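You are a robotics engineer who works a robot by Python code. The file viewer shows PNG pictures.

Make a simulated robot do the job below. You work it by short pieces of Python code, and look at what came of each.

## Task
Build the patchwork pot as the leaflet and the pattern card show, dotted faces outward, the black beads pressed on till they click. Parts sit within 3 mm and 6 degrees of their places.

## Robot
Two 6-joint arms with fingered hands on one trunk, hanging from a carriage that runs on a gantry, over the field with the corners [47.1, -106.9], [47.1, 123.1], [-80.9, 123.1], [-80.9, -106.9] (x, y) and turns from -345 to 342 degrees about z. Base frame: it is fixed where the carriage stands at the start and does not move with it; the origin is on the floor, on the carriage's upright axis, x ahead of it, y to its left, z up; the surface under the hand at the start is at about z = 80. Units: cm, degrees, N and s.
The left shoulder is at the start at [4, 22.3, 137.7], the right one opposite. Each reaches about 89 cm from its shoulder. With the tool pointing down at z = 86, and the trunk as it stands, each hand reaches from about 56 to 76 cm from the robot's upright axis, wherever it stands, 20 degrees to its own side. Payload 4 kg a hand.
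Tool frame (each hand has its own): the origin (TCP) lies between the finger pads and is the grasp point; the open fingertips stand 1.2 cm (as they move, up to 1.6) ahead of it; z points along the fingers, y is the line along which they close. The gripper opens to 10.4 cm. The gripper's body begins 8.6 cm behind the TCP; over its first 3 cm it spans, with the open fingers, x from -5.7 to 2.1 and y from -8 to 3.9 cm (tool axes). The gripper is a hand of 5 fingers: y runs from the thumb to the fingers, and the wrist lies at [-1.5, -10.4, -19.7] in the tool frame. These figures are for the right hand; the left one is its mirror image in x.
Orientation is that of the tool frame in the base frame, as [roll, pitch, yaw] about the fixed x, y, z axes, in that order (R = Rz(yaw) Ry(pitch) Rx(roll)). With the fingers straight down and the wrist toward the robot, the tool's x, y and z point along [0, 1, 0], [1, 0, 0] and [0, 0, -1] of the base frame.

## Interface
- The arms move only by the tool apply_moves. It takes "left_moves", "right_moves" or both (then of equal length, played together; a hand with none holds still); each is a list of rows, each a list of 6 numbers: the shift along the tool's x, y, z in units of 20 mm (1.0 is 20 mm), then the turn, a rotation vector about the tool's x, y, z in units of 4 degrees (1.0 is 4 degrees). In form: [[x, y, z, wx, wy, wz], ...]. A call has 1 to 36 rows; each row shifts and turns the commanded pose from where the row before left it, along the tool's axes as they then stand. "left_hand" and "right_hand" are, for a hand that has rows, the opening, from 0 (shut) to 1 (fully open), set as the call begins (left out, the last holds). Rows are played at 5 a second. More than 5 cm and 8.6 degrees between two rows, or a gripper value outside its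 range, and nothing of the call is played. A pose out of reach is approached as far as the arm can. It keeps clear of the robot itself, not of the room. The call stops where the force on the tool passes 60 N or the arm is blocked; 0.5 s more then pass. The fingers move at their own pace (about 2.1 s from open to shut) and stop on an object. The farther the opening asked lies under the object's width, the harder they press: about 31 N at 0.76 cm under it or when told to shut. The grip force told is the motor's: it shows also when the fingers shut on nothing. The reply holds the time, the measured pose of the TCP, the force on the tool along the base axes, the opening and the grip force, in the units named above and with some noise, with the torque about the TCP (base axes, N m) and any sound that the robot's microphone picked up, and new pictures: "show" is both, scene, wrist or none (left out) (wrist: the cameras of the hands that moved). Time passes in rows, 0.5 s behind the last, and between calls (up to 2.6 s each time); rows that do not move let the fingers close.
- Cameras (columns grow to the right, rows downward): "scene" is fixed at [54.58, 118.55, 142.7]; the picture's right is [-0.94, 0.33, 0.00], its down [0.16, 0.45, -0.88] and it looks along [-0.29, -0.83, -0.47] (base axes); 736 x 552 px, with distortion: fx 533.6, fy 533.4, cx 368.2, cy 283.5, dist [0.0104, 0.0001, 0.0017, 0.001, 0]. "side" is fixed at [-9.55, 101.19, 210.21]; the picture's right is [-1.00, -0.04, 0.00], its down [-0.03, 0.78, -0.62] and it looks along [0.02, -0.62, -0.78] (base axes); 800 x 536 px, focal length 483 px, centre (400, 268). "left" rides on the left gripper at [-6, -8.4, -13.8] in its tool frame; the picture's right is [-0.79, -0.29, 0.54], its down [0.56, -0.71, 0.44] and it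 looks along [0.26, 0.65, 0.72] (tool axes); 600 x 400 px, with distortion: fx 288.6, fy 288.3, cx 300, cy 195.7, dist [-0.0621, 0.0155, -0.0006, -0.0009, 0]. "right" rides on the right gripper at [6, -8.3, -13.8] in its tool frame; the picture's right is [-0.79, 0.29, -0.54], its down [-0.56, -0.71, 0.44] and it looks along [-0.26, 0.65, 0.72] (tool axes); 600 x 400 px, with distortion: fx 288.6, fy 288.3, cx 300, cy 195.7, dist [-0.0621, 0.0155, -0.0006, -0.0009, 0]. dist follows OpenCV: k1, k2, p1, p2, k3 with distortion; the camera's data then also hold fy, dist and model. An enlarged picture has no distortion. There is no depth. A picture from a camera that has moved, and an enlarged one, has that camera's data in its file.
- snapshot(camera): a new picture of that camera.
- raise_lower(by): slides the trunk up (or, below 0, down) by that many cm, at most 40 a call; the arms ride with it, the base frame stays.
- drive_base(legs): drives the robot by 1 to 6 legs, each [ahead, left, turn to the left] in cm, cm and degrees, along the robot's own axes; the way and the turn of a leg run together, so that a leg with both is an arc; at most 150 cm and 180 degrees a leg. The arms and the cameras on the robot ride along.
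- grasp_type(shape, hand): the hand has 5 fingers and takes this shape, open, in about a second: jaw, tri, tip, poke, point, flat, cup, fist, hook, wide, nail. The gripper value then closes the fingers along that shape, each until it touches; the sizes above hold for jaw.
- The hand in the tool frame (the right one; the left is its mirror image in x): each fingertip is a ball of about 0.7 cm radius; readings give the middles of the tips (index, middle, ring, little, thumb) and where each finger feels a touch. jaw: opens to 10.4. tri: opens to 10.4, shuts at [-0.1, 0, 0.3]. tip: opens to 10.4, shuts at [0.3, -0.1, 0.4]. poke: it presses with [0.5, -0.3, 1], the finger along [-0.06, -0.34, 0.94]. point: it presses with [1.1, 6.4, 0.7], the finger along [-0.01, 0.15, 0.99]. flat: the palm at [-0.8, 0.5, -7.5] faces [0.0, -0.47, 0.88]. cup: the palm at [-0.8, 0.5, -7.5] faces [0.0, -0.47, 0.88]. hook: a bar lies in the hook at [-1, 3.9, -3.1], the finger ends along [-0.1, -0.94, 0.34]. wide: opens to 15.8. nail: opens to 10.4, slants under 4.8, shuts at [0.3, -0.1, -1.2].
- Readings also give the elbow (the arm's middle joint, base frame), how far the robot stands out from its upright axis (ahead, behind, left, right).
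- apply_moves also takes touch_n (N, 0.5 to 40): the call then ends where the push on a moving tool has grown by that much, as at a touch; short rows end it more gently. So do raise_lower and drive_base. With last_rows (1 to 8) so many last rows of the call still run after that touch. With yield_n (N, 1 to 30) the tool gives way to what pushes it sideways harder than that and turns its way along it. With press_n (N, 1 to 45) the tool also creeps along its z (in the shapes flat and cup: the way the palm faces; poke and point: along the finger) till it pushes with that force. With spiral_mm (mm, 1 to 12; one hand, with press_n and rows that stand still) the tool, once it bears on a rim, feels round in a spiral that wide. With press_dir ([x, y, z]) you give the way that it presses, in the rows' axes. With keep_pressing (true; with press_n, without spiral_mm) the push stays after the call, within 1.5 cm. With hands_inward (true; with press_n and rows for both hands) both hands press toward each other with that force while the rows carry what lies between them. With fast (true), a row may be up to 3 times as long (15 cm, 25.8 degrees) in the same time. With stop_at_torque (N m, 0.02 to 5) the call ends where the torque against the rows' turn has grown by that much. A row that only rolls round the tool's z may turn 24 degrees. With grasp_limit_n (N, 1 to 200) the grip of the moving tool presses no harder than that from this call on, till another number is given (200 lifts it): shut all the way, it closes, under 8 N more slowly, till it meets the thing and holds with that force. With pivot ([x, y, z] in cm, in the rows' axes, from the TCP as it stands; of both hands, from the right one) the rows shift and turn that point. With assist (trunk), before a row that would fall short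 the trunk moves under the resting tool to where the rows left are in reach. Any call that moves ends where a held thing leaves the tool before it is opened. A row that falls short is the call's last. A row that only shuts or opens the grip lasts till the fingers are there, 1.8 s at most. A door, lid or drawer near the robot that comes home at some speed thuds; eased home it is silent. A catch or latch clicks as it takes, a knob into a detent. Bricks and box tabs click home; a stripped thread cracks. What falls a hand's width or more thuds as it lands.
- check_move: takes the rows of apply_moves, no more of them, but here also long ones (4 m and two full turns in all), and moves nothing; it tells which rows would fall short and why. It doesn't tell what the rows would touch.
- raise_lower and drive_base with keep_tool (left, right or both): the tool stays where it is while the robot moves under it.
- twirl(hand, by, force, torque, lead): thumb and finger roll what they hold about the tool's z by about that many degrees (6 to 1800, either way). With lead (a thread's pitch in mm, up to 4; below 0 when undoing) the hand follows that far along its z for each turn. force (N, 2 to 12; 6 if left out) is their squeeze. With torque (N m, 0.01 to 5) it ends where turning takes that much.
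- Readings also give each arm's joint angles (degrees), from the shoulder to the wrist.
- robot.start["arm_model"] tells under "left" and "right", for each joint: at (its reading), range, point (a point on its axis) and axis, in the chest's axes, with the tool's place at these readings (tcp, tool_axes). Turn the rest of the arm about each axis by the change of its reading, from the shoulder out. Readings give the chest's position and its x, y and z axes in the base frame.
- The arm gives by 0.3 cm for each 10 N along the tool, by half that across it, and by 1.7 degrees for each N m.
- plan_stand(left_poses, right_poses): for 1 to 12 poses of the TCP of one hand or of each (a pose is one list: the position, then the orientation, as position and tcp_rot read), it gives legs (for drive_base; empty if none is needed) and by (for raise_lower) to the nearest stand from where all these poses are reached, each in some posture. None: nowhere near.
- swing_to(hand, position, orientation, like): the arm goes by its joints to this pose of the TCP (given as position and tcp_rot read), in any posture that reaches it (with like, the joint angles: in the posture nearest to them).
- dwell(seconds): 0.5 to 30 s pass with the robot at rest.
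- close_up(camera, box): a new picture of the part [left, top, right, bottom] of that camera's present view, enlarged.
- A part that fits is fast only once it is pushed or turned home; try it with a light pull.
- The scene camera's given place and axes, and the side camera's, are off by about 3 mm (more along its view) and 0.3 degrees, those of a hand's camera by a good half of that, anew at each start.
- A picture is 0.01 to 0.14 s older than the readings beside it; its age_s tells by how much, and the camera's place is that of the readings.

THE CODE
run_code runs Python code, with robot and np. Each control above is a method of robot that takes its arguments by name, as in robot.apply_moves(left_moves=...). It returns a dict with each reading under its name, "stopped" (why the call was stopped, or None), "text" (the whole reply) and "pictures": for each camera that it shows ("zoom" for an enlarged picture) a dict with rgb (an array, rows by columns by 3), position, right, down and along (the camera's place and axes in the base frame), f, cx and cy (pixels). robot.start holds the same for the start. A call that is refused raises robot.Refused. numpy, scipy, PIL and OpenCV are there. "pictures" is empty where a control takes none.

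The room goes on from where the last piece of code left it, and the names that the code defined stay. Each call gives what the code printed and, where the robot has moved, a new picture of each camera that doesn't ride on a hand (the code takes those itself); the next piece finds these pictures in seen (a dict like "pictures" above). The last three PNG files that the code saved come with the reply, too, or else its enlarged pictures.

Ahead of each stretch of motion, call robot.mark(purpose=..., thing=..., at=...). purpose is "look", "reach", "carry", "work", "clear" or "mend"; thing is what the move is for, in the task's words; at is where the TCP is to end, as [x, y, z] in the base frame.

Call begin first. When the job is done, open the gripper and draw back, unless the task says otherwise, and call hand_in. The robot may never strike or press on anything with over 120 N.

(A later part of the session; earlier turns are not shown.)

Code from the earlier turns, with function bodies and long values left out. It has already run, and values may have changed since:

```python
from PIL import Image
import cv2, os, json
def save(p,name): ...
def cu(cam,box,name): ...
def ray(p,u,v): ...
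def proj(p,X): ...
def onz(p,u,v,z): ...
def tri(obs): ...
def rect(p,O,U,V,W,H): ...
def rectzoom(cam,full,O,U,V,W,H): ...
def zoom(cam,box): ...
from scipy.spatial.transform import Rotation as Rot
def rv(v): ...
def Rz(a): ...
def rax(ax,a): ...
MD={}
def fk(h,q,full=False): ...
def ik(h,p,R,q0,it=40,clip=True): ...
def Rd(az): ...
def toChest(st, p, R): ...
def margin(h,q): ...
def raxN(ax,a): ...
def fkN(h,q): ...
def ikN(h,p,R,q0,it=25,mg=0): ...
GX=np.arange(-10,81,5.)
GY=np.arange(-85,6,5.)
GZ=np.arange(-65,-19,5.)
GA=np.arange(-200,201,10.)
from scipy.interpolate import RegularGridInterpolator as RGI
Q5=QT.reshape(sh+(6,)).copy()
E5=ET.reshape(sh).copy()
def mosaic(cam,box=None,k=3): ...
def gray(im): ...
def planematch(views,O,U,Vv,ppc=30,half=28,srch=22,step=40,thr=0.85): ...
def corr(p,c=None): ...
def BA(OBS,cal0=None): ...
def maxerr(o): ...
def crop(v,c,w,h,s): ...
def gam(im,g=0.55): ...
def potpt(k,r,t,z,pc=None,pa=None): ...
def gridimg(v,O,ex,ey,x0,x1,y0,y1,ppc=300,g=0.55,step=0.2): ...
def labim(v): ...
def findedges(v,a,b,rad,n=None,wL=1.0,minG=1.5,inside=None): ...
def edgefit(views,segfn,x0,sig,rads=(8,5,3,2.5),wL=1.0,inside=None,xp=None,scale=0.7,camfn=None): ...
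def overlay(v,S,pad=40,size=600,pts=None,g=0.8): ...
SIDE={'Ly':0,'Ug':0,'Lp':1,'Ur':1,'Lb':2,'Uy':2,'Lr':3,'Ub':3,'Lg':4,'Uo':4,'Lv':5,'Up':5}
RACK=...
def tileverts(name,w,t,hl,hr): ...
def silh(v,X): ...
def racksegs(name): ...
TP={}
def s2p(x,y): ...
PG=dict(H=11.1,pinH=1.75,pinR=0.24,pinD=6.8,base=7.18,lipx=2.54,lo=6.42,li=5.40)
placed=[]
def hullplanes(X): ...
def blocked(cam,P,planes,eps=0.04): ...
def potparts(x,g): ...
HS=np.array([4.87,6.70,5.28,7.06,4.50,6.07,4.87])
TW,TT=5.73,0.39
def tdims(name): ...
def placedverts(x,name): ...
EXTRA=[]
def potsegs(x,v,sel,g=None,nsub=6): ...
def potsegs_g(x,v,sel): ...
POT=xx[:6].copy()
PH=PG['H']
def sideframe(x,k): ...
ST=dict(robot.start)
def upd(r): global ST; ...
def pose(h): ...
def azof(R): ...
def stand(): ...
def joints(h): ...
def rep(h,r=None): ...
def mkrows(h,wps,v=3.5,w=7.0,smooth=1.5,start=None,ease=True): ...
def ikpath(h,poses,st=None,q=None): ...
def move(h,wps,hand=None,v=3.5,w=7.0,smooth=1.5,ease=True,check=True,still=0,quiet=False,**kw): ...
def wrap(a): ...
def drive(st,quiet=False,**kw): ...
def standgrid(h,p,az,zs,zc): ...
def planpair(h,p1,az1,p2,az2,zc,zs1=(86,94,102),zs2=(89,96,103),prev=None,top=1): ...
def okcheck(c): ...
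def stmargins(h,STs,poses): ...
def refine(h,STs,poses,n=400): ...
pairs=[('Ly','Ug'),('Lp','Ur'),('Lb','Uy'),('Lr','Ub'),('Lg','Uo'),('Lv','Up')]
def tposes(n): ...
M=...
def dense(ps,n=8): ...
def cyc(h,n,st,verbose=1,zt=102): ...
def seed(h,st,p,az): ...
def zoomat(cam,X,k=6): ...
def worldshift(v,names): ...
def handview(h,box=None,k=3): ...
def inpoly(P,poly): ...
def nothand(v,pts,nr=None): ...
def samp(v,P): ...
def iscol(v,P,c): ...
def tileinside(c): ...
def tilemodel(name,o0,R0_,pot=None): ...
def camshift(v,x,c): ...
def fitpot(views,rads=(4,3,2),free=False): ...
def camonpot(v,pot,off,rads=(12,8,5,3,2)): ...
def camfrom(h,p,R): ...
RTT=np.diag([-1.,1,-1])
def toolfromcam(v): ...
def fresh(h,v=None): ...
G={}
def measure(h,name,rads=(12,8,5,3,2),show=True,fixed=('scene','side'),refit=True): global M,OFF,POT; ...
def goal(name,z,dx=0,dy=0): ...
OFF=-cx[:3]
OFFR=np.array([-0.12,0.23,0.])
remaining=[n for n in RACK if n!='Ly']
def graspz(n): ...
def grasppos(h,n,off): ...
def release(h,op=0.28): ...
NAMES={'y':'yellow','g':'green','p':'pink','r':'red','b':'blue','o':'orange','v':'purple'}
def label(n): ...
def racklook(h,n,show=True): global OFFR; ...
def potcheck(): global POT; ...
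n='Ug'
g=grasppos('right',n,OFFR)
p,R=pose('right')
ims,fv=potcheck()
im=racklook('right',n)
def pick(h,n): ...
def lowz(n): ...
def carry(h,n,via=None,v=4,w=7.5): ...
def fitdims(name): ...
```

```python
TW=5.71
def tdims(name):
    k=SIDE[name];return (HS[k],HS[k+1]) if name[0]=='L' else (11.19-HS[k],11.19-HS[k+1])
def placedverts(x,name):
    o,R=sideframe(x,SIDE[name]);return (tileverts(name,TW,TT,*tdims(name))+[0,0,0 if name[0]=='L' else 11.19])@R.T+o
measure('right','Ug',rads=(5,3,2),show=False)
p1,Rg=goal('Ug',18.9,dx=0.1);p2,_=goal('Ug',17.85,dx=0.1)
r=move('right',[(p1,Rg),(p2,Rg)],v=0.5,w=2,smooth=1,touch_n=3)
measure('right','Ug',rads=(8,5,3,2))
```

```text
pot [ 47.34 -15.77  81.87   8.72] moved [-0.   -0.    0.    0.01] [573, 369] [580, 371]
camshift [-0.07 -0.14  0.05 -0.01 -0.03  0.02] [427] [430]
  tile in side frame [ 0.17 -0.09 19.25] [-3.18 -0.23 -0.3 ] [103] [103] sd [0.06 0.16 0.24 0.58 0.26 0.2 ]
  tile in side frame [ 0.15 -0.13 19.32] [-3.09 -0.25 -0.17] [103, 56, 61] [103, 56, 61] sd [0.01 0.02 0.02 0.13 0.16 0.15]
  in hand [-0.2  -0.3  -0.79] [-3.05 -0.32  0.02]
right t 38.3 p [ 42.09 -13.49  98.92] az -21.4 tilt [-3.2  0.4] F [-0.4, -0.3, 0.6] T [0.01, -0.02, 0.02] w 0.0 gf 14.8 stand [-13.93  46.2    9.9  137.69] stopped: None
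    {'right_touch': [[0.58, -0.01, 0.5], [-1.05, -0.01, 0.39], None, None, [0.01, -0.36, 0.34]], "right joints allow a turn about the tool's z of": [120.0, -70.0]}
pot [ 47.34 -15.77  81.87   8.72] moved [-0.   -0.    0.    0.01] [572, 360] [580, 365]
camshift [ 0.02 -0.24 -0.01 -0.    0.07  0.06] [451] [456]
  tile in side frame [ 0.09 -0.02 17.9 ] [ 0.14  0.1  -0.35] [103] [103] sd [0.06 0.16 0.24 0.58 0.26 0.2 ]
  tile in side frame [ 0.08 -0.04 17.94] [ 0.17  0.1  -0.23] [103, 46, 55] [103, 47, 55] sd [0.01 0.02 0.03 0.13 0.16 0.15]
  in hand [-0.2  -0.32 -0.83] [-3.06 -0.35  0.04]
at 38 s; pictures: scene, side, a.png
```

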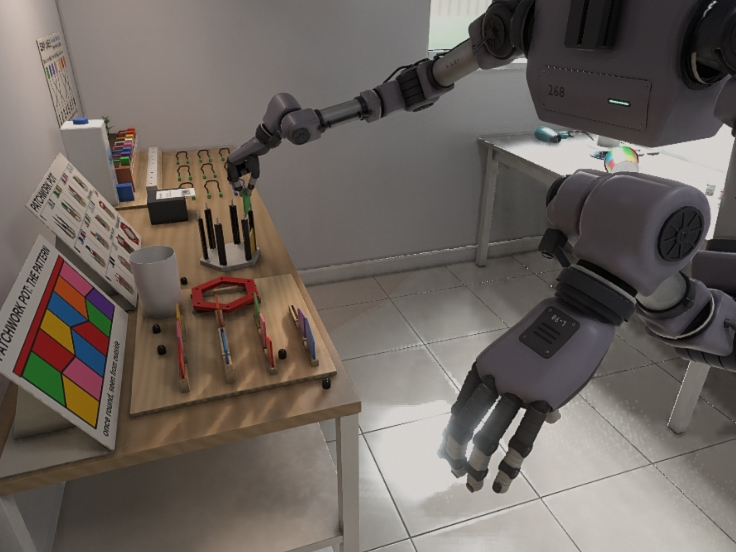

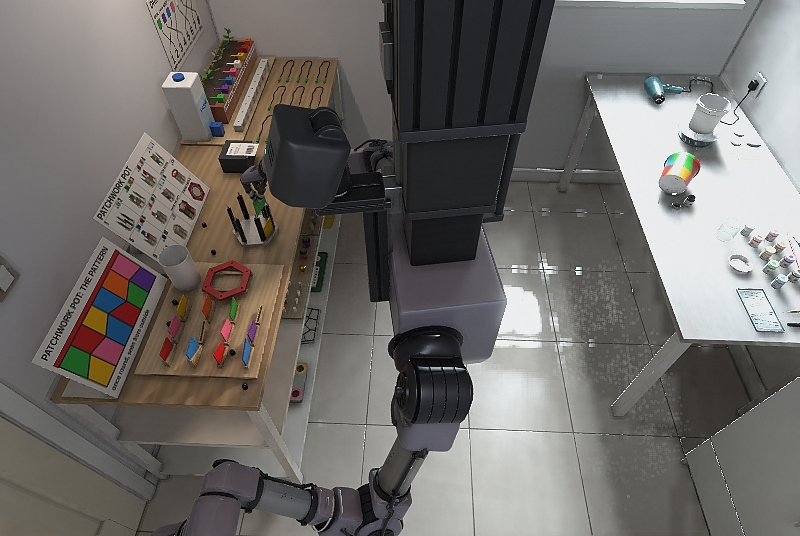

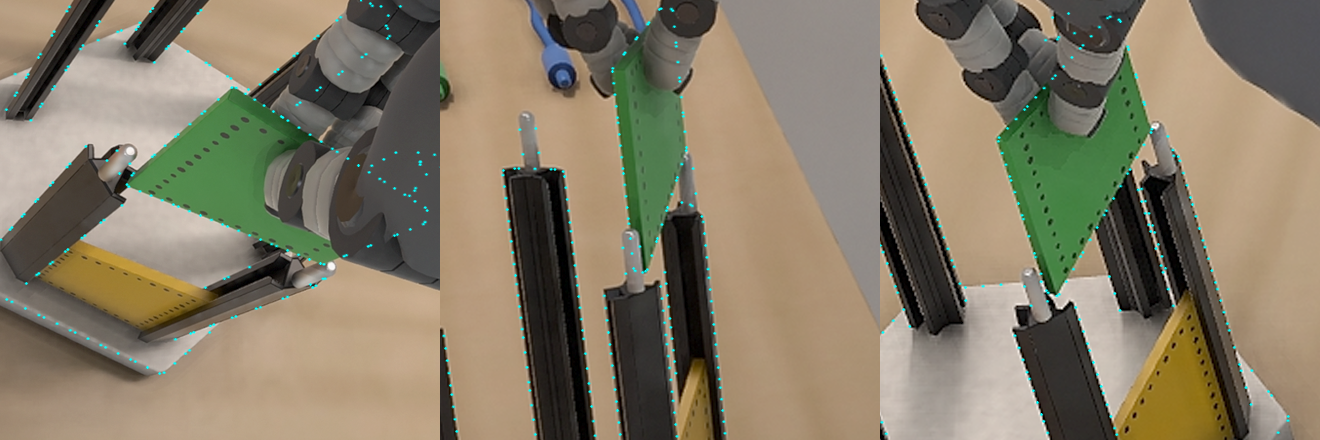

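```python
def insertU(h,n,touch=5):
    hl,hr=tdims(n);s=-1 if hl>hr else 1;z1=PH+max(hl,hr);z2=PH+min(hl,hr)
    W=[(z1+0.4,-s*0.1,0.5),(z1-0.35,-s*0.1,0.3),(z2+0.3,s*0.07,0.25),(z2-0.5,s*0.07,0.3),(z2-1.5,0,0.5),(PH+0.6,0,0.7),(PH+0.05,0,0.3)]
    wps=[(*goal(n,z,dx=dx),v) for z,dx,v in W if z<M['rel'][2]-0.1]
    return move(h,wps,w=2,smooth=0.8,touch_n=touch)
r=insertU('right','Ug')
measure('right','Ug',rads=(6,4,3,2))
```

```text
right t 42.8 p [ 42.22 -13.55  92.1 ] az -21.4 tilt [-3.2  0.4] F [-0.5, 0.8, -0.4] T [0.02, 0.0, 0.03] w 0.0 gf 15.3 stand [-13.93  46.2    9.9  137.69] stopped: None
    {'right_touch': [[0.6, 0.02, 0.45], [-1.04, -0.02, 0.36], None, None, [0.01, -0.33, 0.31]], "right joints allow a turn about the tool's z of": [100.0, -60.0]}
pot [ 47.34 -15.78  81.87   8.71] moved [-0.   -0.01  0.    0.01] [533, 330] [547, 346]
camshift [ 0.09 -0.11  0.03  0.05  0.21  0.09] [424] [427]
  tile in side frame [ 0.03  0.01 11.22] [-0.47  0.4  -0.46] [38] [38] sd [0.3  0.17 0.25 0.8  2.76 1.34]
  tile in side frame [ 0.07  0.05 11.15] [-0.31 -0.23 -0.71] [28, 10, 13] [28, 10, 13] sd [0.28 0.12 0.16 0.96 2.66 1.24]
  in hand [-0.24 -0.29 -0.76] [-3.56 -0.73 -0.4 ]
at 43 s; pictures: scene, side, a.png
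```

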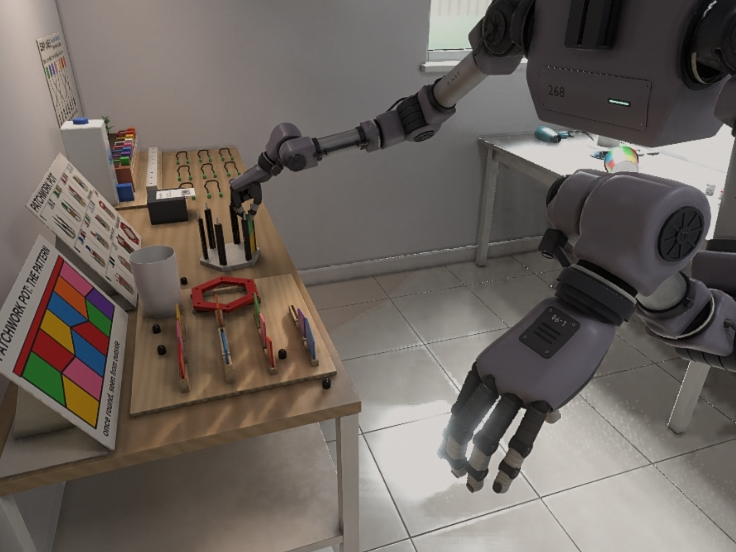

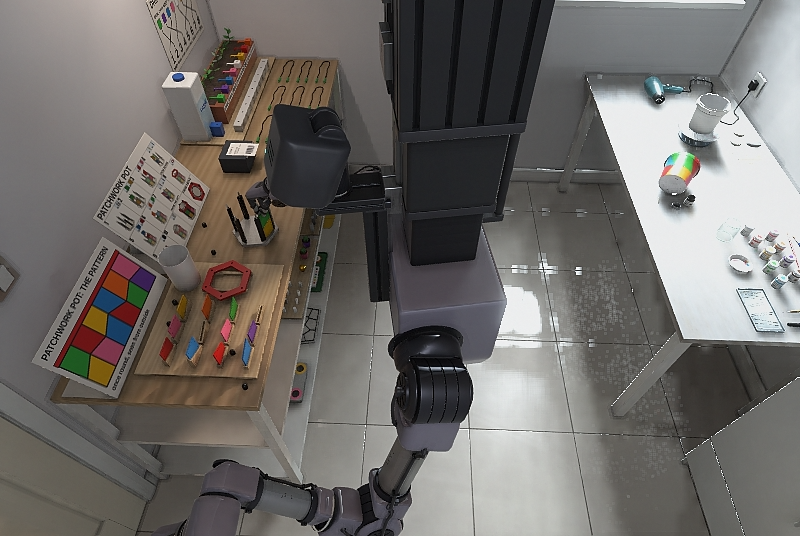

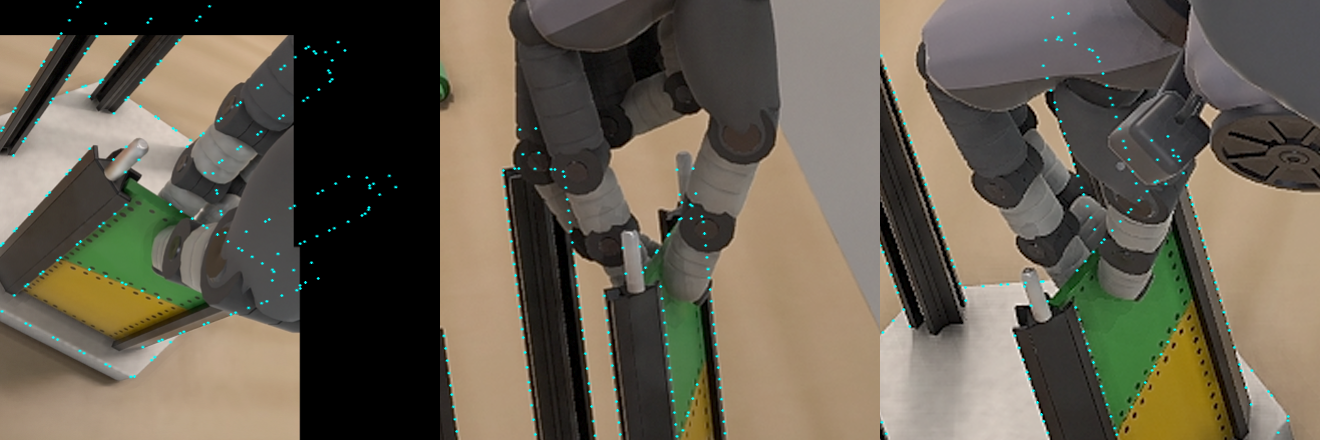

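```python
def cyc(h,n,st,verbose=1,zt=103):
    o,R=sideframe(POT,SIDE[n]);az=azof(R);x,y=TP[n][:2];x+=.35;o=o+R[:,1]*.4
    ps=[((x,y,86),0),((x,y,91),0),((x+(o[0]-x)*.12,y+(o[1]-y)*.12,97.5),az*.15),((x+(o[0]-x)*.55,y+(o[1]-y)*.55,zt),az*.62),((*o[:2],zt),az),((*o[:2],91),az)]
    q=seed(h,st,ps[0][0],0);Q=[];E=[]
    for p,R in dense(ps,8):
        q,e=ik(h,*toChest(st,p,R),q);Q.append(q);E.append(e)
    Q=np.array(Q)
    if verbose:print(n,st,'err %.2f'%max(E),'min',Q.min(0).round(0),'max',Q.max(0).round(0),'pick',Q[0].round(0),'pot',Q[-8].round(0),Q[-1].round(0),'step',np.abs(np.diff(Q,axis=0)).max().round(0))
    return Q,max(E)
for n,st in (('Lp',(-10,40,15)),('Ur',(-10,40,15)),('Lp',(-18,30,22)),('Ur',(-11,36,18)),('Lb',(-22,2,45)),('Uy',(-12,16,30)),('Lr',(-14,-4,55)),('Ub',(-10,10,45))): cyc('right',n,[*st,137.7])
```

```text
Lp [-10, 40, 15, 137.7] err 8.77 min [-41.  -7.  50. -16. -83. -83.] max [  5. 105. 120. 164. -25.  37.] pick [  4.  -6.  93. -16. -61.  17.] pot [-39.  99.  60. 161. -48. -83.] [  5.  63.  50. 102. -62. -73.] step 62.0
Ur [-10, 40, 15, 137.7] err 1.75 min [-41.  -7.  45. -22. -80. -83.] max [ 36. 104. 104. 164. -29.  27.] pick [ 36.  -7.  45. -22. -47.  27.] pot [-39.  99.  60. 161. -48. -83.] [  5.  63.  50. 102. -62. -73.] step 32.0
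Lp [-18, 30, 22, 137.7] err 5.50 min [-40.  -7.  63. -23. -82. -74.] max [ 18. 102. 112. 159. -20.  28.] pick [ 17.  -7.  75. -23. -58.  28.] pot [-31.  96.  72. 144. -37. -63.] [ -4.  65.  63. 100. -50. -57.] step 31.0
Ur [-11, 36, 18, 137.7] err 5.29 min [-41.  -8.  39. -25. -80. -83.] max [ 39. 106. 107. 160. -23.  33.] pick [ 39.  -7.  39. -25. -45.  33.] pot [-29.  93.  67. 144. -45. -70.] [-13.  70.  63. 114. -49. -67.] step 55.0
Lb [-22, 2, 45, 137.7] err 2.55 min [ -36.  -15.   33.  -48.  -84. -103.] max [ 39.  99. 113. 156. -32.  73.] pick [ 39. -14.  33. -48. -57.  73.] pot [ -36.   99.   64.  156.  -64. -103.] [  4.  63.  53. 103. -78. -95.] step 36.0
Uy [-12, 16, 30, 137.7] err 0.01 min [ -21.    1.   49.  -22.  -85. -101.] max [ 33.  91. 102. 135. -51.  39.] pick [ 33.   1.  49. -22. -51.  39.] pot [-19.  89.  74. 134. -73. -98.] [   4.   61.   60.   99.  -85. -101.] step 13.0
Lr [-14, -4, 55, 137.7] err 0.14 min [ -32.   -9.   27.  -45. -102. -131.] max [ 43.  99. 110. 143. -55.  79.] pick [ 43.  -8.  27. -45. -58.  79.] pot [ -32.   97.   74.  137.  -84. -131.] [   1.   61.   62.   92. -102. -128.] step 19.0
Ub [-10, 10, 45, 137.7] err 19.36 min [ -66.   -8.   52.  -38.  -87. -168.] max [ 30. 119. 112. 164. -53.  60.] pick [ 30.  -7.  52. -38. -60.  60.] pot [ -35.   98.   73.  135.  -87. -141.] [ -66.  119.   58.  164.  -72. -168.] step 22.0
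at 43 s; pictures: none, as the robot has not moved
```

```python
ok=E5<0.1;qq=Q5[ok];pp_,RR,pts,axs=fkN('right',qq)
JT=np.concatenate([np.cross(axs,pp_[:,None]-pts),20*axs],2);sv=np.linalg.svd(JT,compute_uv=False)[:,-1]
def smin(h,q):
    p,R,pts,axs=fk(h,q,True);return np.linalg.svd(np.vstack([np.cross(axs,p-pts).T,20*axs.T]),compute_uv=False)[-1]
print('now',smin('right',joints('right')),joints('right'),'start',smin('right',MD['right']['at']),np.percentile(sv,[10,25,50,75,90]))
lo=np.array([-50,-14,45,-115,-105,-135]);hi=np.array([90,68,132,115,-25,135])
CF=np.full(E5.shape,-15.);CF[ok]=np.clip(np.minimum(np.minimum(qq-lo,hi-qq).min(1),(sv-3)*4),-15,12)
CFI=RGI((GA,GX,GY,GZ),CF,bounds_error=False,fill_value=-15)
def standgrid(h,p,az,zs,zc,thr=2):
    xr,yr,th=np.meshgrid(np.arange(25,66,2.5),np.arange(17.5,71,2.5),np.arange(-125,126,5.),indexing='ij');xr,yr,th=xr.ravel(),yr.ravel(),th.ravel()
    s=1 if h=='left' else -1;ra=wrap(az-th)
    m=np.min([CFI(np.c_[-s*ra,xr,-yr,np.full(len(xr),z-zc)]) for z in zs],0)
    c,sn=np.cos(np.radians(th)),np.sin(np.radians(th))
    X=p[0]-(c*xr-sn*s*yr);Y=p[1]-(sn*xr+c*s*yr)
    o='right' if h=='left' else 'left';ip=toChest(stand(),*pose(o))[0]
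    ix=X+c*ip[0]-sn*ip[1]
    k=(m>thr)&(X<25)&(ix<66)&(np.abs(Y)<100)
    return np.c_[X,Y,th,xr,s*yr,ra,m][k]
def dcost(A,B): 
    d=np.linalg.norm(A[:,None,:2]-B[None,:,:2],axis=2)+0.6*np.abs(A[:,None,2]-B[None,:,2]);return d+8*(d>2.5)
def planside(h,names,zc,prev,thr=2):
    o,R=sideframe(POT,SIDE[names[0]]);B=standgrid(h,o+R[:,1]*.4,azof(R),(91.5,97,103),zc,thr);pen=lambda M:2*(12-M[:,6])
    B=B[np.argsort(pen(B))[:1500]];tot=2*pen(B);best=[]
    for i,n in enumerate(names):
        A=standgrid(h,TP[n][:2]+[.35,0],0,(86,91,97),zc,thr);A=A[np.argsort(pen(A))[:4000]]
        C=pen(A)[:,None]+dcost(A,B)*(1+(i>0))+(0 if i else 0.7*dcost(A,np.array(prev)[None]))+0.1*np.abs(A[:,None,5]-B[None,:,5])
        tot=tot+C.min(0);best.append((A,C.argmin(0)))
    j=tot.argmin();return [A[k[j]] for A,k in best],B[j],tot[j]
for zc in (137.7,143,147):
    prev=stand()
    for names,hs in zip(pairs[1:],(['right','left'],['right'],['right'],['left'],['left'])):
      for h in hs:
        try:
            As,B,c=planside(h,names,zc,prev);print(zc,names,h[0],[a.round(0).tolist() for a in As],B.round(0).tolist(),round(c))
        except Exception as e: print(zc,names,h,'none')
      prev=B
```

```text
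now 5.976653873577068 [ -1.7  52.6  75.5  35.5 -42.4  29.1] start 10.177329885828385 [2.54 4.38 6.59 8.59 9.85]
137.7 ('Lp', 'Ur') r [[-14.0, 48.0, 10.0, 55.0, -30.0, -10.0, 12.0], [-6.0, 37.0, 25.0, 60.0, -30.0, -25.0, 11.0]] [-7.0, 36.0, 0.0, 50.0, -55.0, 39.0, 10.0] 98
137.7 ('Lp', 'Ur') l [[-23.0, -1.0, -25.0, 50.0, 55.0, 25.0, 12.0], [-16.0, 4.0, -35.0, 45.0, 70.0, 35.0, 8.0]] [-22.0, -4.0, -40.0, 60.0, 30.0, 79.0, 5.0] 161
137.7 ('Lb', 'Uy') r [[-17.0, 1.0, 65.0, 55.0, -35.0, -65.0, 12.0], [-7.0, 9.0, 40.0, 60.0, -35.0, -40.0, 12.0]] [-16.0, -0.0, 30.0, 45.0, -50.0, 69.0, 10.0] 172
137.7 ('Lr', 'Ub') r [[-11.0, -2.0, 70.0, 55.0, -40.0, -70.0, 12.0], [2.0, -4.0, 70.0, 55.0, -35.0, -70.0, 12.0]] [1.0, -42.0, 70.0, 40.0, -40.0, 89.0, 10.0] 209
137.7 ('Lg', 'Uo') l [[1.0, -19.0, 0.0, 45.0, 40.0, 0.0, 12.0], [1.0, -16.0, -10.0, 45.0, 45.0, 10.0, 12.0]] [2.0, -17.0, -40.0, 35.0, 35.0, -101.0, 6.0] 186
137.7 ('Lv', 'Up') l [[-22.0, 19.0, -40.0, 40.0, 45.0, 40.0, 10.0], [-15.0, 19.0, -45.0, 48.0, 60.0, 45.0, 12.0]] [-15.0, 20.0, -45.0, 65.0, 22.0, -36.0, 12.0] 76
143 ('Lp', 'Ur') r [[-14.0, 48.0, 10.0, 55.0, -30.0, -10.0, 12.0], [-6.0, 32.0, 30.0, 60.0, -30.0, -30.0, 8.0]] [-7.0, 31.0, 0.0, 50.0, -50.0, 39.0, 11.0] 112
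143 ('Lp', 'Ur') l [[-21.0, 3.0, -30.0, 45.0, 55.0, 30.0, 12.0], [-12.0, 1.0, -35.0, 40.0, 70.0, 35.0, 4.0]] [-22.0, -16.0, -35.0, 55.0, 35.0, 74.0, 10.0] 171
143 ('Lb', 'Uy') r [[-17.0, 10.0, 60.0, 50.0, -35.0, -60.0, 12.0], [-3.0, 12.0, 40.0, 55.0, -35.0, -40.0, 12.0]] [-6.0, 10.0, 20.0, 40.0, -48.0, 79.0, 9.0] 191
143 ('Lr', 'Ub') r [[-10.0, 10.0, 60.0, 50.0, -35.0, -60.0, 12.0], [2.0, -4.0, 70.0, 55.0, -35.0, -70.0, 7.0]] [0.0, -28.0, 60.0, 35.0, -40.0, 99.0, 9.0] 202
143 ('Lg', 'Uo') l [[-3.0, -23.0, -5.0, 45.0, 48.0, 5.0, 12.0], [-4.0, -21.0, -15.0, 45.0, 55.0, 15.0, 12.0]] [-3.0, -22.0, -40.0, 35.0, 42.0, -101.0, 7.0] 160
143 ('Lv', 'Up') l [[-14.0, 13.0, -40.0, 30.0, 45.0, 40.0, 5.0], [-12.0, 11.0, -40.0, 45.0, 60.0, 40.0, 12.0]] [-12.0, 13.0, -40.0, 60.0, 20.0, -41.0, 12.0] 66
147 ('Lp', 'Ur') r [[-13.0, 46.0, 10.0, 55.0, -28.0, -10.0, 10.0], [-1.0, 29.0, 35.0, 55.0, -30.0, -35.0, 9.0]] [-2.0, 28.0, 0.0, 45.0, -48.0, 39.0, 11.0] 120
147 ('Lp', 'Ur') l [[-19.0, 20.0, -50.0, 35.0, 55.0, 50.0, 12.0], [-11.0, 21.0, -50.0, 35.0, 65.0, 50.0, 9.0]] [-17.0, -1.0, -50.0, 52.0, 35.0, 89.0, 6.0] 179
147 ('Lb', 'Uy') r [[-14.0, 7.0, 65.0, 48.0, -35.0, -65.0, 11.0], [-1.0, 14.0, 35.0, 55.0, -30.0, -35.0, 9.0]] [-8.0, 5.0, 25.0, 40.0, -48.0, 74.0, 11.0] 188
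147 ('Lr', 'Ub') r [[-7.0, 5.0, 65.0, 50.0, -35.0, -65.0, 10.0], [3.0, 1.0, 70.0, 50.0, -35.0, -70.0, 10.0]] [-4.0, -26.0, 60.0, 35.0, -45.0, 99.0, 9.0] 203
147 ('Lg', 'Uo') l [[-0.0, 25.0, -55.0, 30.0, 35.0, 55.0, 12.0], [5.0, 30.0, -70.0, 25.0, 42.0, 70.0, 11.0]] [5.0, 29.0, -70.0, 55.0, 30.0, -71.0, 9.0] 155
147 ('Lv', 'Up') l [[-7.0, 27.0, -55.0, 25.0, 38.0, 55.0, 9.0], [-7.0, 26.0, -55.0, 38.0, 58.0, 55.0, 12.0]] [-6.0, 26.0, -55.0, 60.0, 22.0, -26.0, 11.0] 51
at 43 s; pictures: none, as the robot has not moved
```

```python
def release(h,n,op=0.28,zc=98):
    p,R=pose(h)
    robot.mark(purpose='clear',thing=label(n),at=[float(p[0]),float(p[1]),float(zc)])
    rows,_=mkrows(h,[(np.r_[p[:2],zc],Rd(azof(R)))],v=1.8,smooth=1)
    r=upd(robot.apply_moves(**{h+'_moves':[[0.]*6]*2+rows,h+'_hand':op}));rep(h,r);placed.append(n)
def fromChest(st,p,az): return Rz(st[2])@p+[st[0],st[1],st[3]],az+st[2]
def midpose(h,stB,pg,azg,z,fr=0.5):
    s=stand();sB=np.r_[stB[:3],s[3]];p,R=pose(h);a,Ra=toChest(s,p,R);b,Rb=toChest(sB,pg,Rd(azg))
    m=a+(b-a)*fr;m[2]=z-s[3];am=azof(Ra)+(azof(Rb)-azof(Ra))*fr
    return fromChest(s,m,am),fromChest(sB,m,am)
def approach(h,n,stA=None,lead=None):
    """to just above tile n in its rack"""
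    g=grasppos(h,n,OFFR);robot.mark(purpose='reach',thing=label(n),at=g.tolist())
    if stA is not None: drive(stA)
    p,R=pose(h);az=azof(R);top=g+[0,0,6.5];m=p+(top-p)*0.6;m[2]=max(p[2]+0.5,98)-(0 if p[1]<10 else 1.5)
    return move(h,[(m,Rd(az*0.35)),(top,Rd(0)),(g+[0,0,3.6],Rd(0),1.5)],v=4,w=7.5,still=1)
def carry(h,n,stB=None,fr=0.5,v=4,w=7.5):
    p,R=pose(h);zc=PH+PG['pinH']+0.7-lowz(n)
    pg,Rg=goal(n,zc);pe,_=goal(n,PH if n[0]=='U' else 5.5)
    robot.mark(purpose='carry',thing=label(n),at=pe.tolist())
    az=azof(Rg);top=pg+[0,0,2.5];a=p+[0,0,4]
    if stB is None:
        m1=a+(top-a)*0.12;m1[2]=max(a[2]+6,97.5);m2=a+(top-a)*0.55;m2[2]=top[2]
        return move(h,[(a,R,1.5),(m1,Rd(az*0.15)),(m2,Rd(az*0.62)),(top,Rg),(pg,Rg,1.0)],v=v,w=w,still=1)
    (m,am),(mB,amB)=midpose(h,stB,top,az,top[2],fr);print('mid',m,am,'->',mB,amB)
    m1=a+(m-a)*0.2;m1[2]=max(a[2]+5,96.5)
    move(h,[(a,R,1.5),(m1,Rd(am*0.2)),(m,Rd(am))],v=v,w=w,quiet=True)
    assert ST['stopped'] is None
    drive(stB)
    return move(h,[(top,Rg),(pg,Rg,1.0)],v=v,w=w,still=1)
release('right','Ug')
approach('right','Lp')
ims,fv=potcheck();im=racklook('right','Lp')
Image.fromarray(np.hstack(ims+[im[:440]])).save('a.png')
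```

```text
right t 45.6 p [ 42.29 -13.49  98.07] az -21.2 tilt [ 0.1 -0.4] F [0.2, 0.1, -0.6] T [-0.01, 0.0, 0.01] w 3.08 gf 0.0 stand [-13.92  46.2    9.9  137.69] stopped: None
    {"right joints allow a turn about the tool's z of": [110.0, -60.0]}
right t 49.0 p [45.6  28.43 90.44] az 0.1 tilt [0.2 0. ] F [0.3, -0.5, -1.2] T [0.02, -0.02, 0.02] w 3.08 gf 0.1 stand [-13.92  46.21   9.9  137.69] stopped: None
    {"right joints allow a turn about the tool's z of": [130.0, -130.0]}
pot [ 47.34 -15.77  81.87   8.72] moved [-0.01  0.    0.    0.01] [543, 383] [549, 390]
rack offset [-0.13  0.24 -0.02 -0.09 -0.16  0.4 ] [330] [340] sd [0.   0.01 0.01]
at 49 s; pictures: scene, side, a.png
```

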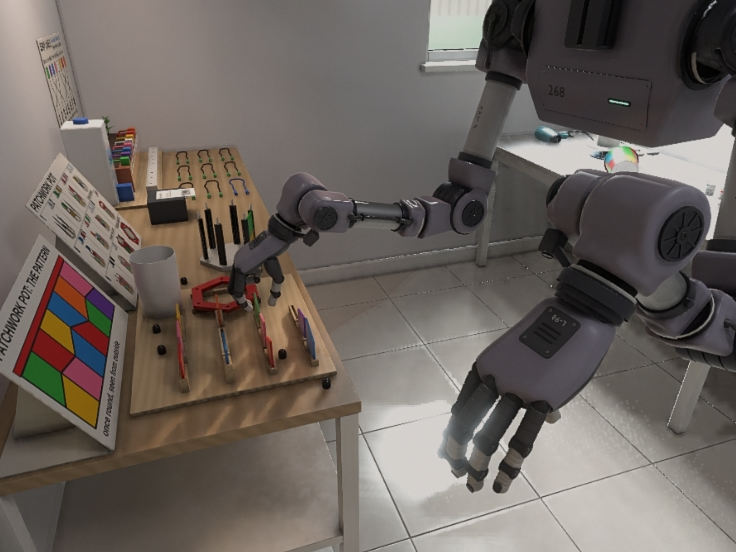

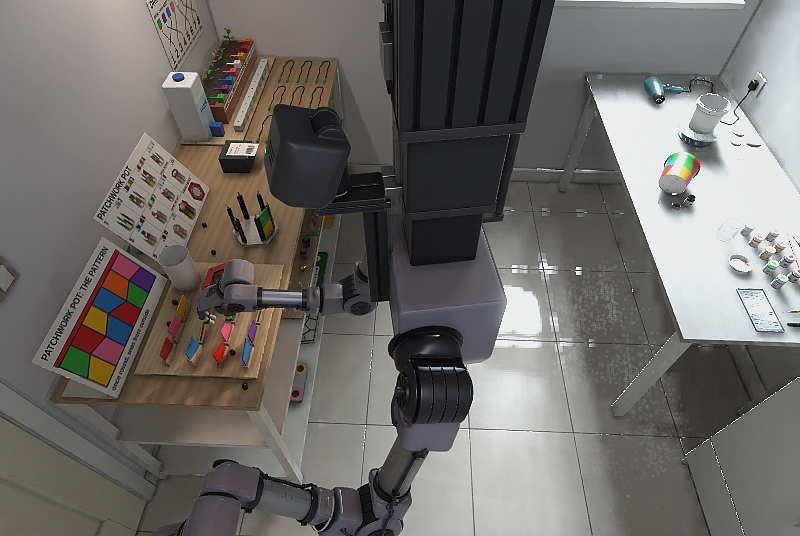

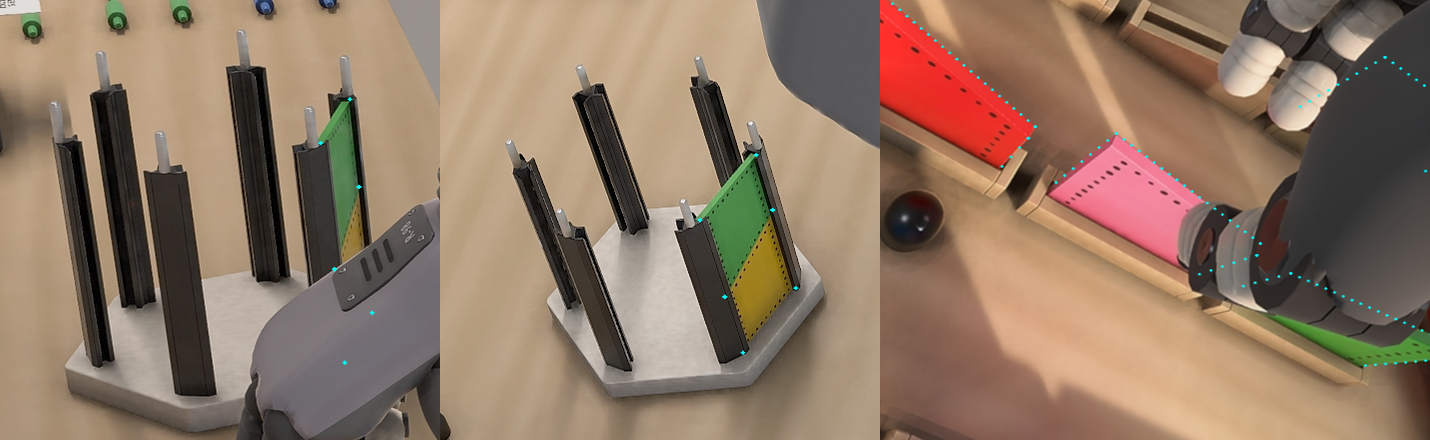

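```python
def goal(name,z,dx=0,dy=0,th=0):
    os_,Rs=sideframe(POT,SIDE[name]);R=Rs@rv(np.radians([0,th,0]))@G['R'].T
    return os_+Rs@[dx,dy,z]-R@G['o']+OFF,R
def prealign(h,n):
    if n[0]=='U':
        hl,hr=tdims(n);s=-1 if hl>hr else 1;z=PH+max(hl,hr)+0.35;th=0;dx=-s*0.1
    else:
        s=-1 if h=='right' else 1;z=PH+0.224+0.3;th=s*4.5;dx=-s*0.12
    z1=max(z+0.8,M['rel'][2]-0.6)
    return move(h,[goal(n,z1,dx=dx,th=th),goal(n,z,dx=dx,th=th)],v=0.5,w=2.2,smooth=1,touch_n=3)
def insertL(h,n,touch=4.5,zend=5.3):
    s=-1 if h=='right' else 1
    W=[(11.1,-s*.12,s*4.5,0.25),(11.05,s*.08,s*4.5,0.12),(10.4,s*.08,0,0.25),(9.4,0,0,0.5),(zend,0,0,0.8)]
    return move(h,[(*goal(n,z,dx=dx,th=th),v) for z,dx,th,v in W],w=1.8,smooth=0.7,touch_n=touch)
OFF=np.array([-0.05,0.2,-0.03])
pick('right','Lp')
carry('right','Lp',[-7,36,0])
measure('right','Lp')
```

```text
right t 52.3 p [45.68 28.24 86.45] az 0.1 tilt [0.2 0. ] F [-0.6, 0.6, -0.1] T [-0.01, -0.01, 0.07] w 0.08 gf 15.1 stand [-13.92  46.2    9.9  137.69] stopped: None
    {'left_mean force': [-0.19, -0.05, -0.1], 'right_mean force': [0.17, 0.05, -0.04], 'right_touch': [[0.6, -0.07, 0.3], [-1.02, 0.03, 0.4], None, None, [0.02, -0.43, 0.35]], "right joints allow a turn about the tool's z of": [120.0, -110.0]}
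expected in hand [ 0.1  -0.45  4.92] [[0.58, 0.6, 0.29], [-0.93, 0.5, 0.43], [-2.64, -0.71, -5.74], [-4.26, -0.95, -6.29], [0.01, -1.0, 0.27]]
mid [ 45.3   14.42 102.89] 24.359289524414127 -> [ 45.87  -5.49 102.89] 14.459289524414126
drive -> [ -7.11  36.34  -0.1  137.66] aim [-7 36  0] [-6.88, 36.26, -0.1] None 56.4
right t 58.5 p [ 42.95 -19.21 100.38] az 38.9 tilt [-0.1 -0.2] F [0.2, -0.6, 0.9] T [-0.03, -0.01, 0.02] w 0.12 gf 14.6 stand [ -7.08  36.29  -0.1  137.66] stopped: None
    {'right_touch': [[0.66, 0.11, 0.24], [-0.94, -0.1, 0.35], None, None, [-0.12, -0.37, 0.13]], "right joints allow a turn about the tool's z of": [180.0, -40.0]}
pot [ 47.34 -15.77  81.87   8.72] moved [ 0.   -0.    0.    0.01] [565, 380] [569, 382]
camshift [ 0.27 -0.    0.01 -0.01 -0.07  0.01] [387] [393]
  tile in side frame [ 0.04 -0.03 13.97] [-1.19 -0.65 -7.33] [107] [108] sd [0.02 0.03 0.06 0.19 0.12 0.19]
  tile in side frame [ 0.03 -0.07 14.03] [-4.25  0.14 -7.11] [100, 52, 41] [100, 52, 41] sd [0.01 0.01 0.02 0.2  0.14 0.15]
  in hand [-0.04 -0.63  4.62] [-4.41  0.32 -7.22]
at 58 s; pictures: scene, side, a.png
```

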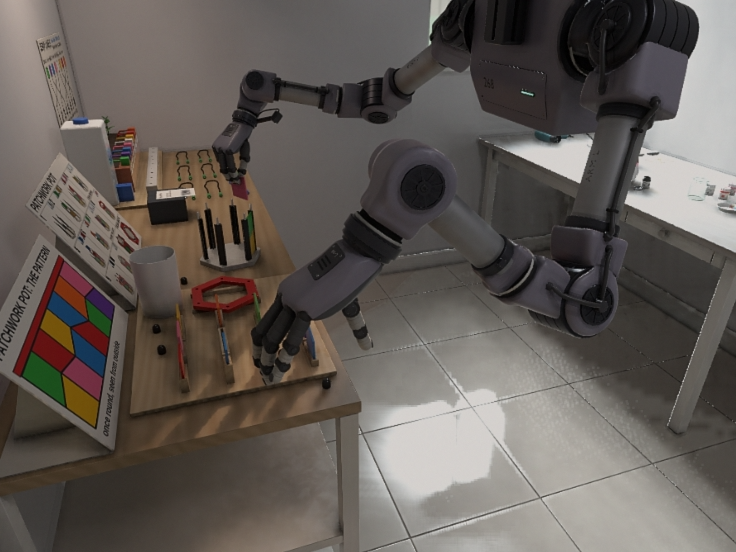

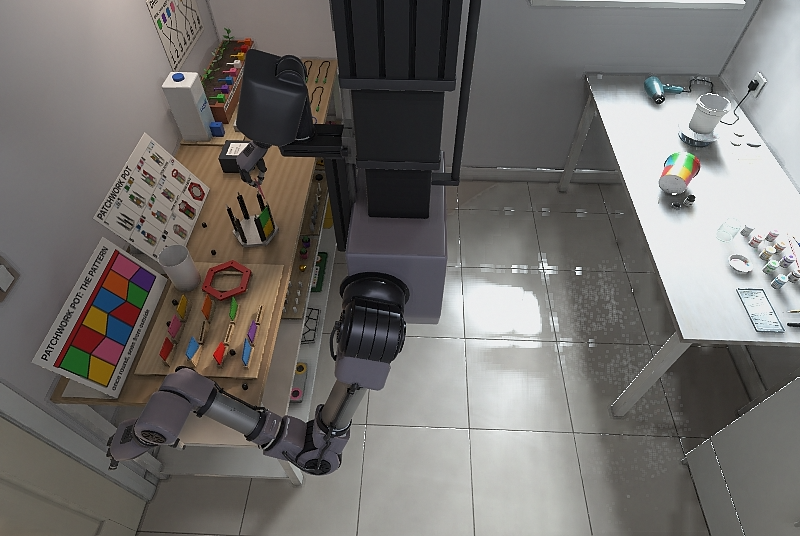

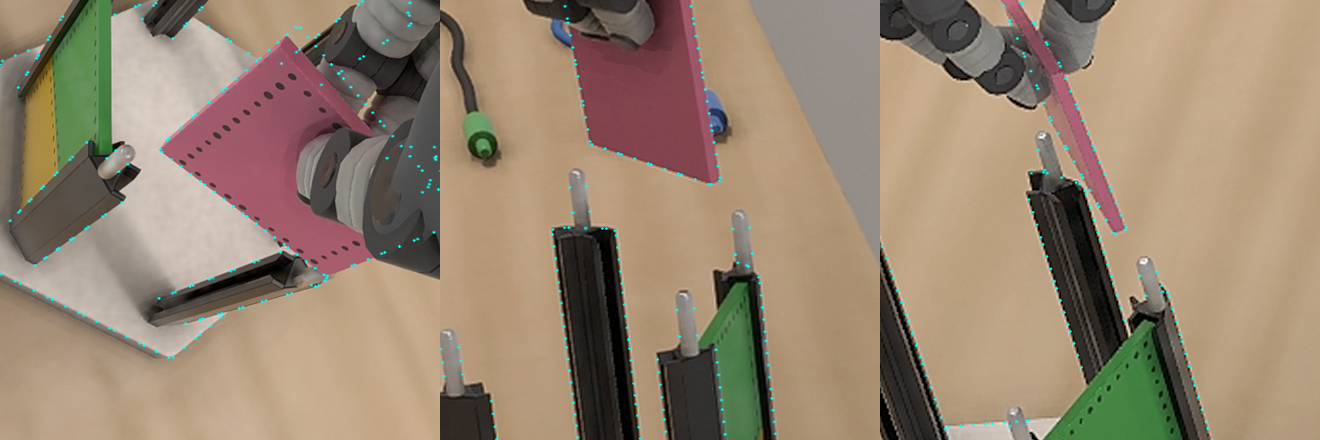

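```python
print(ST['right_fingertips'])
def bigshow(name,size=520):
    f,posef,vt=tilemodel(name,M['o'],M['R'],POT)
    Image.fromarray(np.hstack([overlay(v,f(np.zeros(6),v,None)[0],size=size,pad=15) for v in [M['hc']]+M['fv']])).save('b.png')
measure('right','Lp',show=False);bigshow('Lp')
x=fitdims('Lp')
```

```text
[[0.63, 0.58, 0.26], [-1.02, 0.39, 0.42], [-2.7, -0.38, -6.63], [-4.32, -0.73, -7.11], [0.07, -0.85, 0.18]]
pot [ 47.34 -15.77  81.87   8.73] moved [ 0.   -0.01  0.    0.01] [565, 383] [570, 386]
camshift [ 0.27 -0.    0.02 -0.02 -0.06  0.  ] [379] [386]
  tile in side frame [ 0.01 -0.1  14.12] [-3.71  0.08 -7.08] [101] [101] sd [0.02 0.06 0.1  1.85 0.43 0.29]
  tile in side frame [ 0.03 -0.06 14.04] [-4.22  0.13 -7.11] [100, 56, 42] [100, 56, 42] sd [0.01 0.01 0.01 0.2  0.14 0.15]
  in hand [-0.04 -0.63  4.63] [-4.38  0.3  -7.22]
[ 0.01  0.   -0.01  0.08  0.06  0.03  5.74  0.38  6.57  5.  ] [0.01 0.01 0.02 0.2  0.14 0.17 0.02 0.02 0.24 0.06] [92, 59, 43] [92, 59, 44] (np.float64(6.7), np.float64(5.28)) [np.float64(0.15), np.float64(0.14), np.float64(0.28)]
[ 0.04 -0.06 14.03] [-4.14  0.19 -7.08]
at 58 s; pictures: b.png
```

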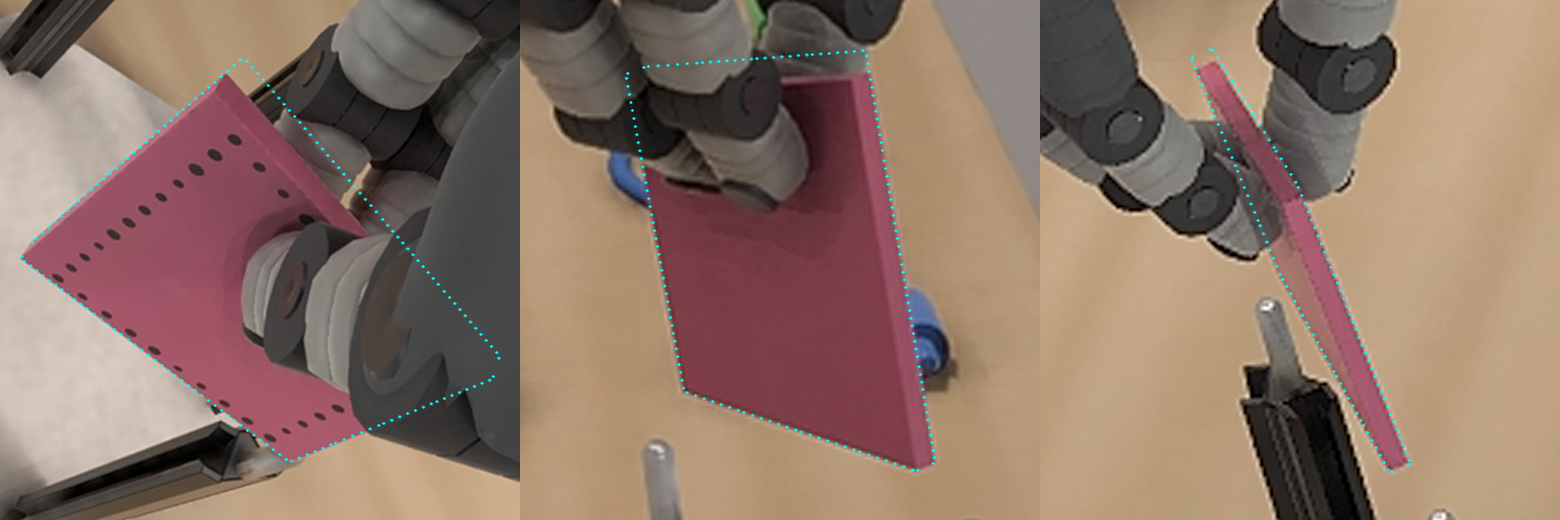

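```python
def fitdims(name,rads=(20,12,7,4,2),h0=None):
    o0,R0_=M['o'],M['R']
    def f(x,v,sel):
        R=R0_@rv(np.radians(x[3:6]));X=tileverts(name,*x[6:10])@R.T+o0+R0_@x[:3]
        if sel is None: sel=silh(v,X)
        return np.array([(X[i]+.05*(X[j]-X[i]),X[i]+.95*(X[j]-X[i])) for i,j in sel]),sel
    x,inf=edgefit([M['hc']]+M['fv'],f,np.r_[np.zeros(6),TW,TT,h0 or tdims(name)],[.3,.3,.3,3,3,3,.1,.05,.3,.3],rads=rads,wL=.5,inside=tileinside(name[1]))
    print(x,inf['sd'],inf['inl'],inf['n'],tdims(name),[np.std(r).round(2) for r in inf['r']])
    os_,Rs=sideframe(POT,SIDE[name]);print(Rs.T@(o0+R0_@x[:3]-os_),np.degrees(Rot.from_matrix(Rs.T@R0_@rv(np.radians(x[3:6]))).as_rotvec()))
    Image.fromarray(np.hstack([overlay(v,f(x,v,None)[0],size=400,pad=15) for v in [M['hc']]+M['fv']])).save('b.png')
    return x
x=fitdims('Lp',h0=(6.4,5.0))
```

```text
[ 0.01  0.   -0.01  0.21  0.02  0.04  5.75  0.38  6.31  5.  ] [0.01 0.01 0.02 0.18 0.14 0.17 0.02 0.02 0.05 0.06] [96, 62, 43] [96, 62, 43] (np.float64(6.7), np.float64(5.28)) [np.float64(0.17), np.float64(0.27), np.float64(0.21)]
[ 0.04 -0.06 14.03] [-4.01  0.14 -7.07]
at 58 s; pictures: b.png
```

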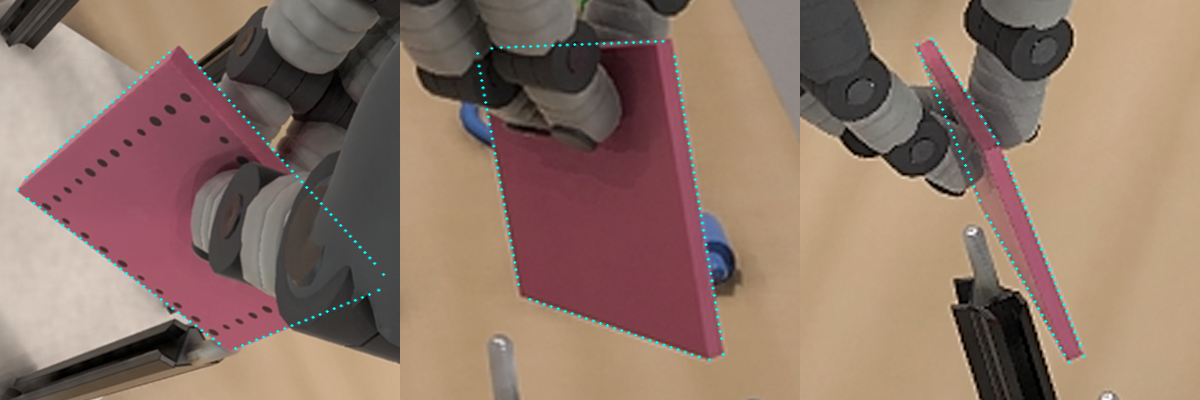

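```python
def tdims(name):
    k=SIDE[name];return (HS[k]-0.33,HS[k+1]-0.33) if name[0]=='L' else (11.19-HS[k],11.19-HS[k+1])
TTOP=10.86;TW=5.72
def placedverts(x,name):
    o,R=sideframe(x,SIDE[name]);return (tileverts(name,TW,TT,*tdims(name))+[0,0,0 if name[0]=='L' else TTOP])@R.T+o
for n in TP:
    if n[0]=='L': TP[n][2]+=0.33;TP[n][8:10]-=0.33
measure('right','Lp',rads=(6,4,3,2),show=False)
prealign('right','Lp')
measure('right','Lp',rads=(10,6,4,2))
```

```text
pot [ 47.34 -15.77  81.87   8.73] moved [ 0.   -0.01  0.    0.01] [566, 383] [572, 386]
camshift [ 0.27 -0.    0.02 -0.02 -0.06  0.  ] [379] [386]
  tile in side frame [ 0.02 -0.07 14.07] [-3.29 -0.04 -7.12] [108] [108] sd [0.01 0.03 0.05 0.2  0.12 0.19]
  tile in side frame [ 0.03 -0.06 14.04] [-4.08  0.11 -7.14] [101, 59, 41] [103, 59, 42] sd [0.01 0.01 0.01 0.19 0.13 0.14]
  in hand [-0.04 -0.63  4.63] [-4.24  0.28 -7.25]
right t 61.0 p [ 42.61 -19.08  98.25] az 45.9 tilt [-3.39 -4.91] F [-1.0, 0.0, 0.0] T [0.0, 0.02, -0.02] w 0.0 gf 15.0 stand [ -7.08  36.29  -0.1  137.66] stopped: None
    {'right_touch': [[0.69, 0.12, 0.37], [-0.92, -0.02, 0.39], None, None, [-0.16, -0.33, 0.27]], "right joints allow a turn about the tool's z of": [200.0, -50.0]}
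pot [ 47.34 -15.77  81.87   8.72] moved [ 0.   -0.01  0.   -0.  ] [563, 359] [567, 361]
camshift [ 0.19  0.13  0.01  0.01  0.02 -0.01] [429] [435]
  tile in side frame [ 0.13  0.18 11.66] [ 0.97 -3.79 -0.32] [97] [97] sd [0.02 0.03 0.06 0.22 0.15 0.2 ]
  tile in side frame [ 0.13  0.17 11.67] [ 0.02 -3.66 -0.3 ] [90, 62, 35] [90, 62, 39] sd [0.01 0.01 0.01 0.22 0.15 0.15]
  in hand [ 0.01 -0.58  4.67] [-4.05  1.02 -7.29]
at 61 s; pictures: scene, side, a.png
```

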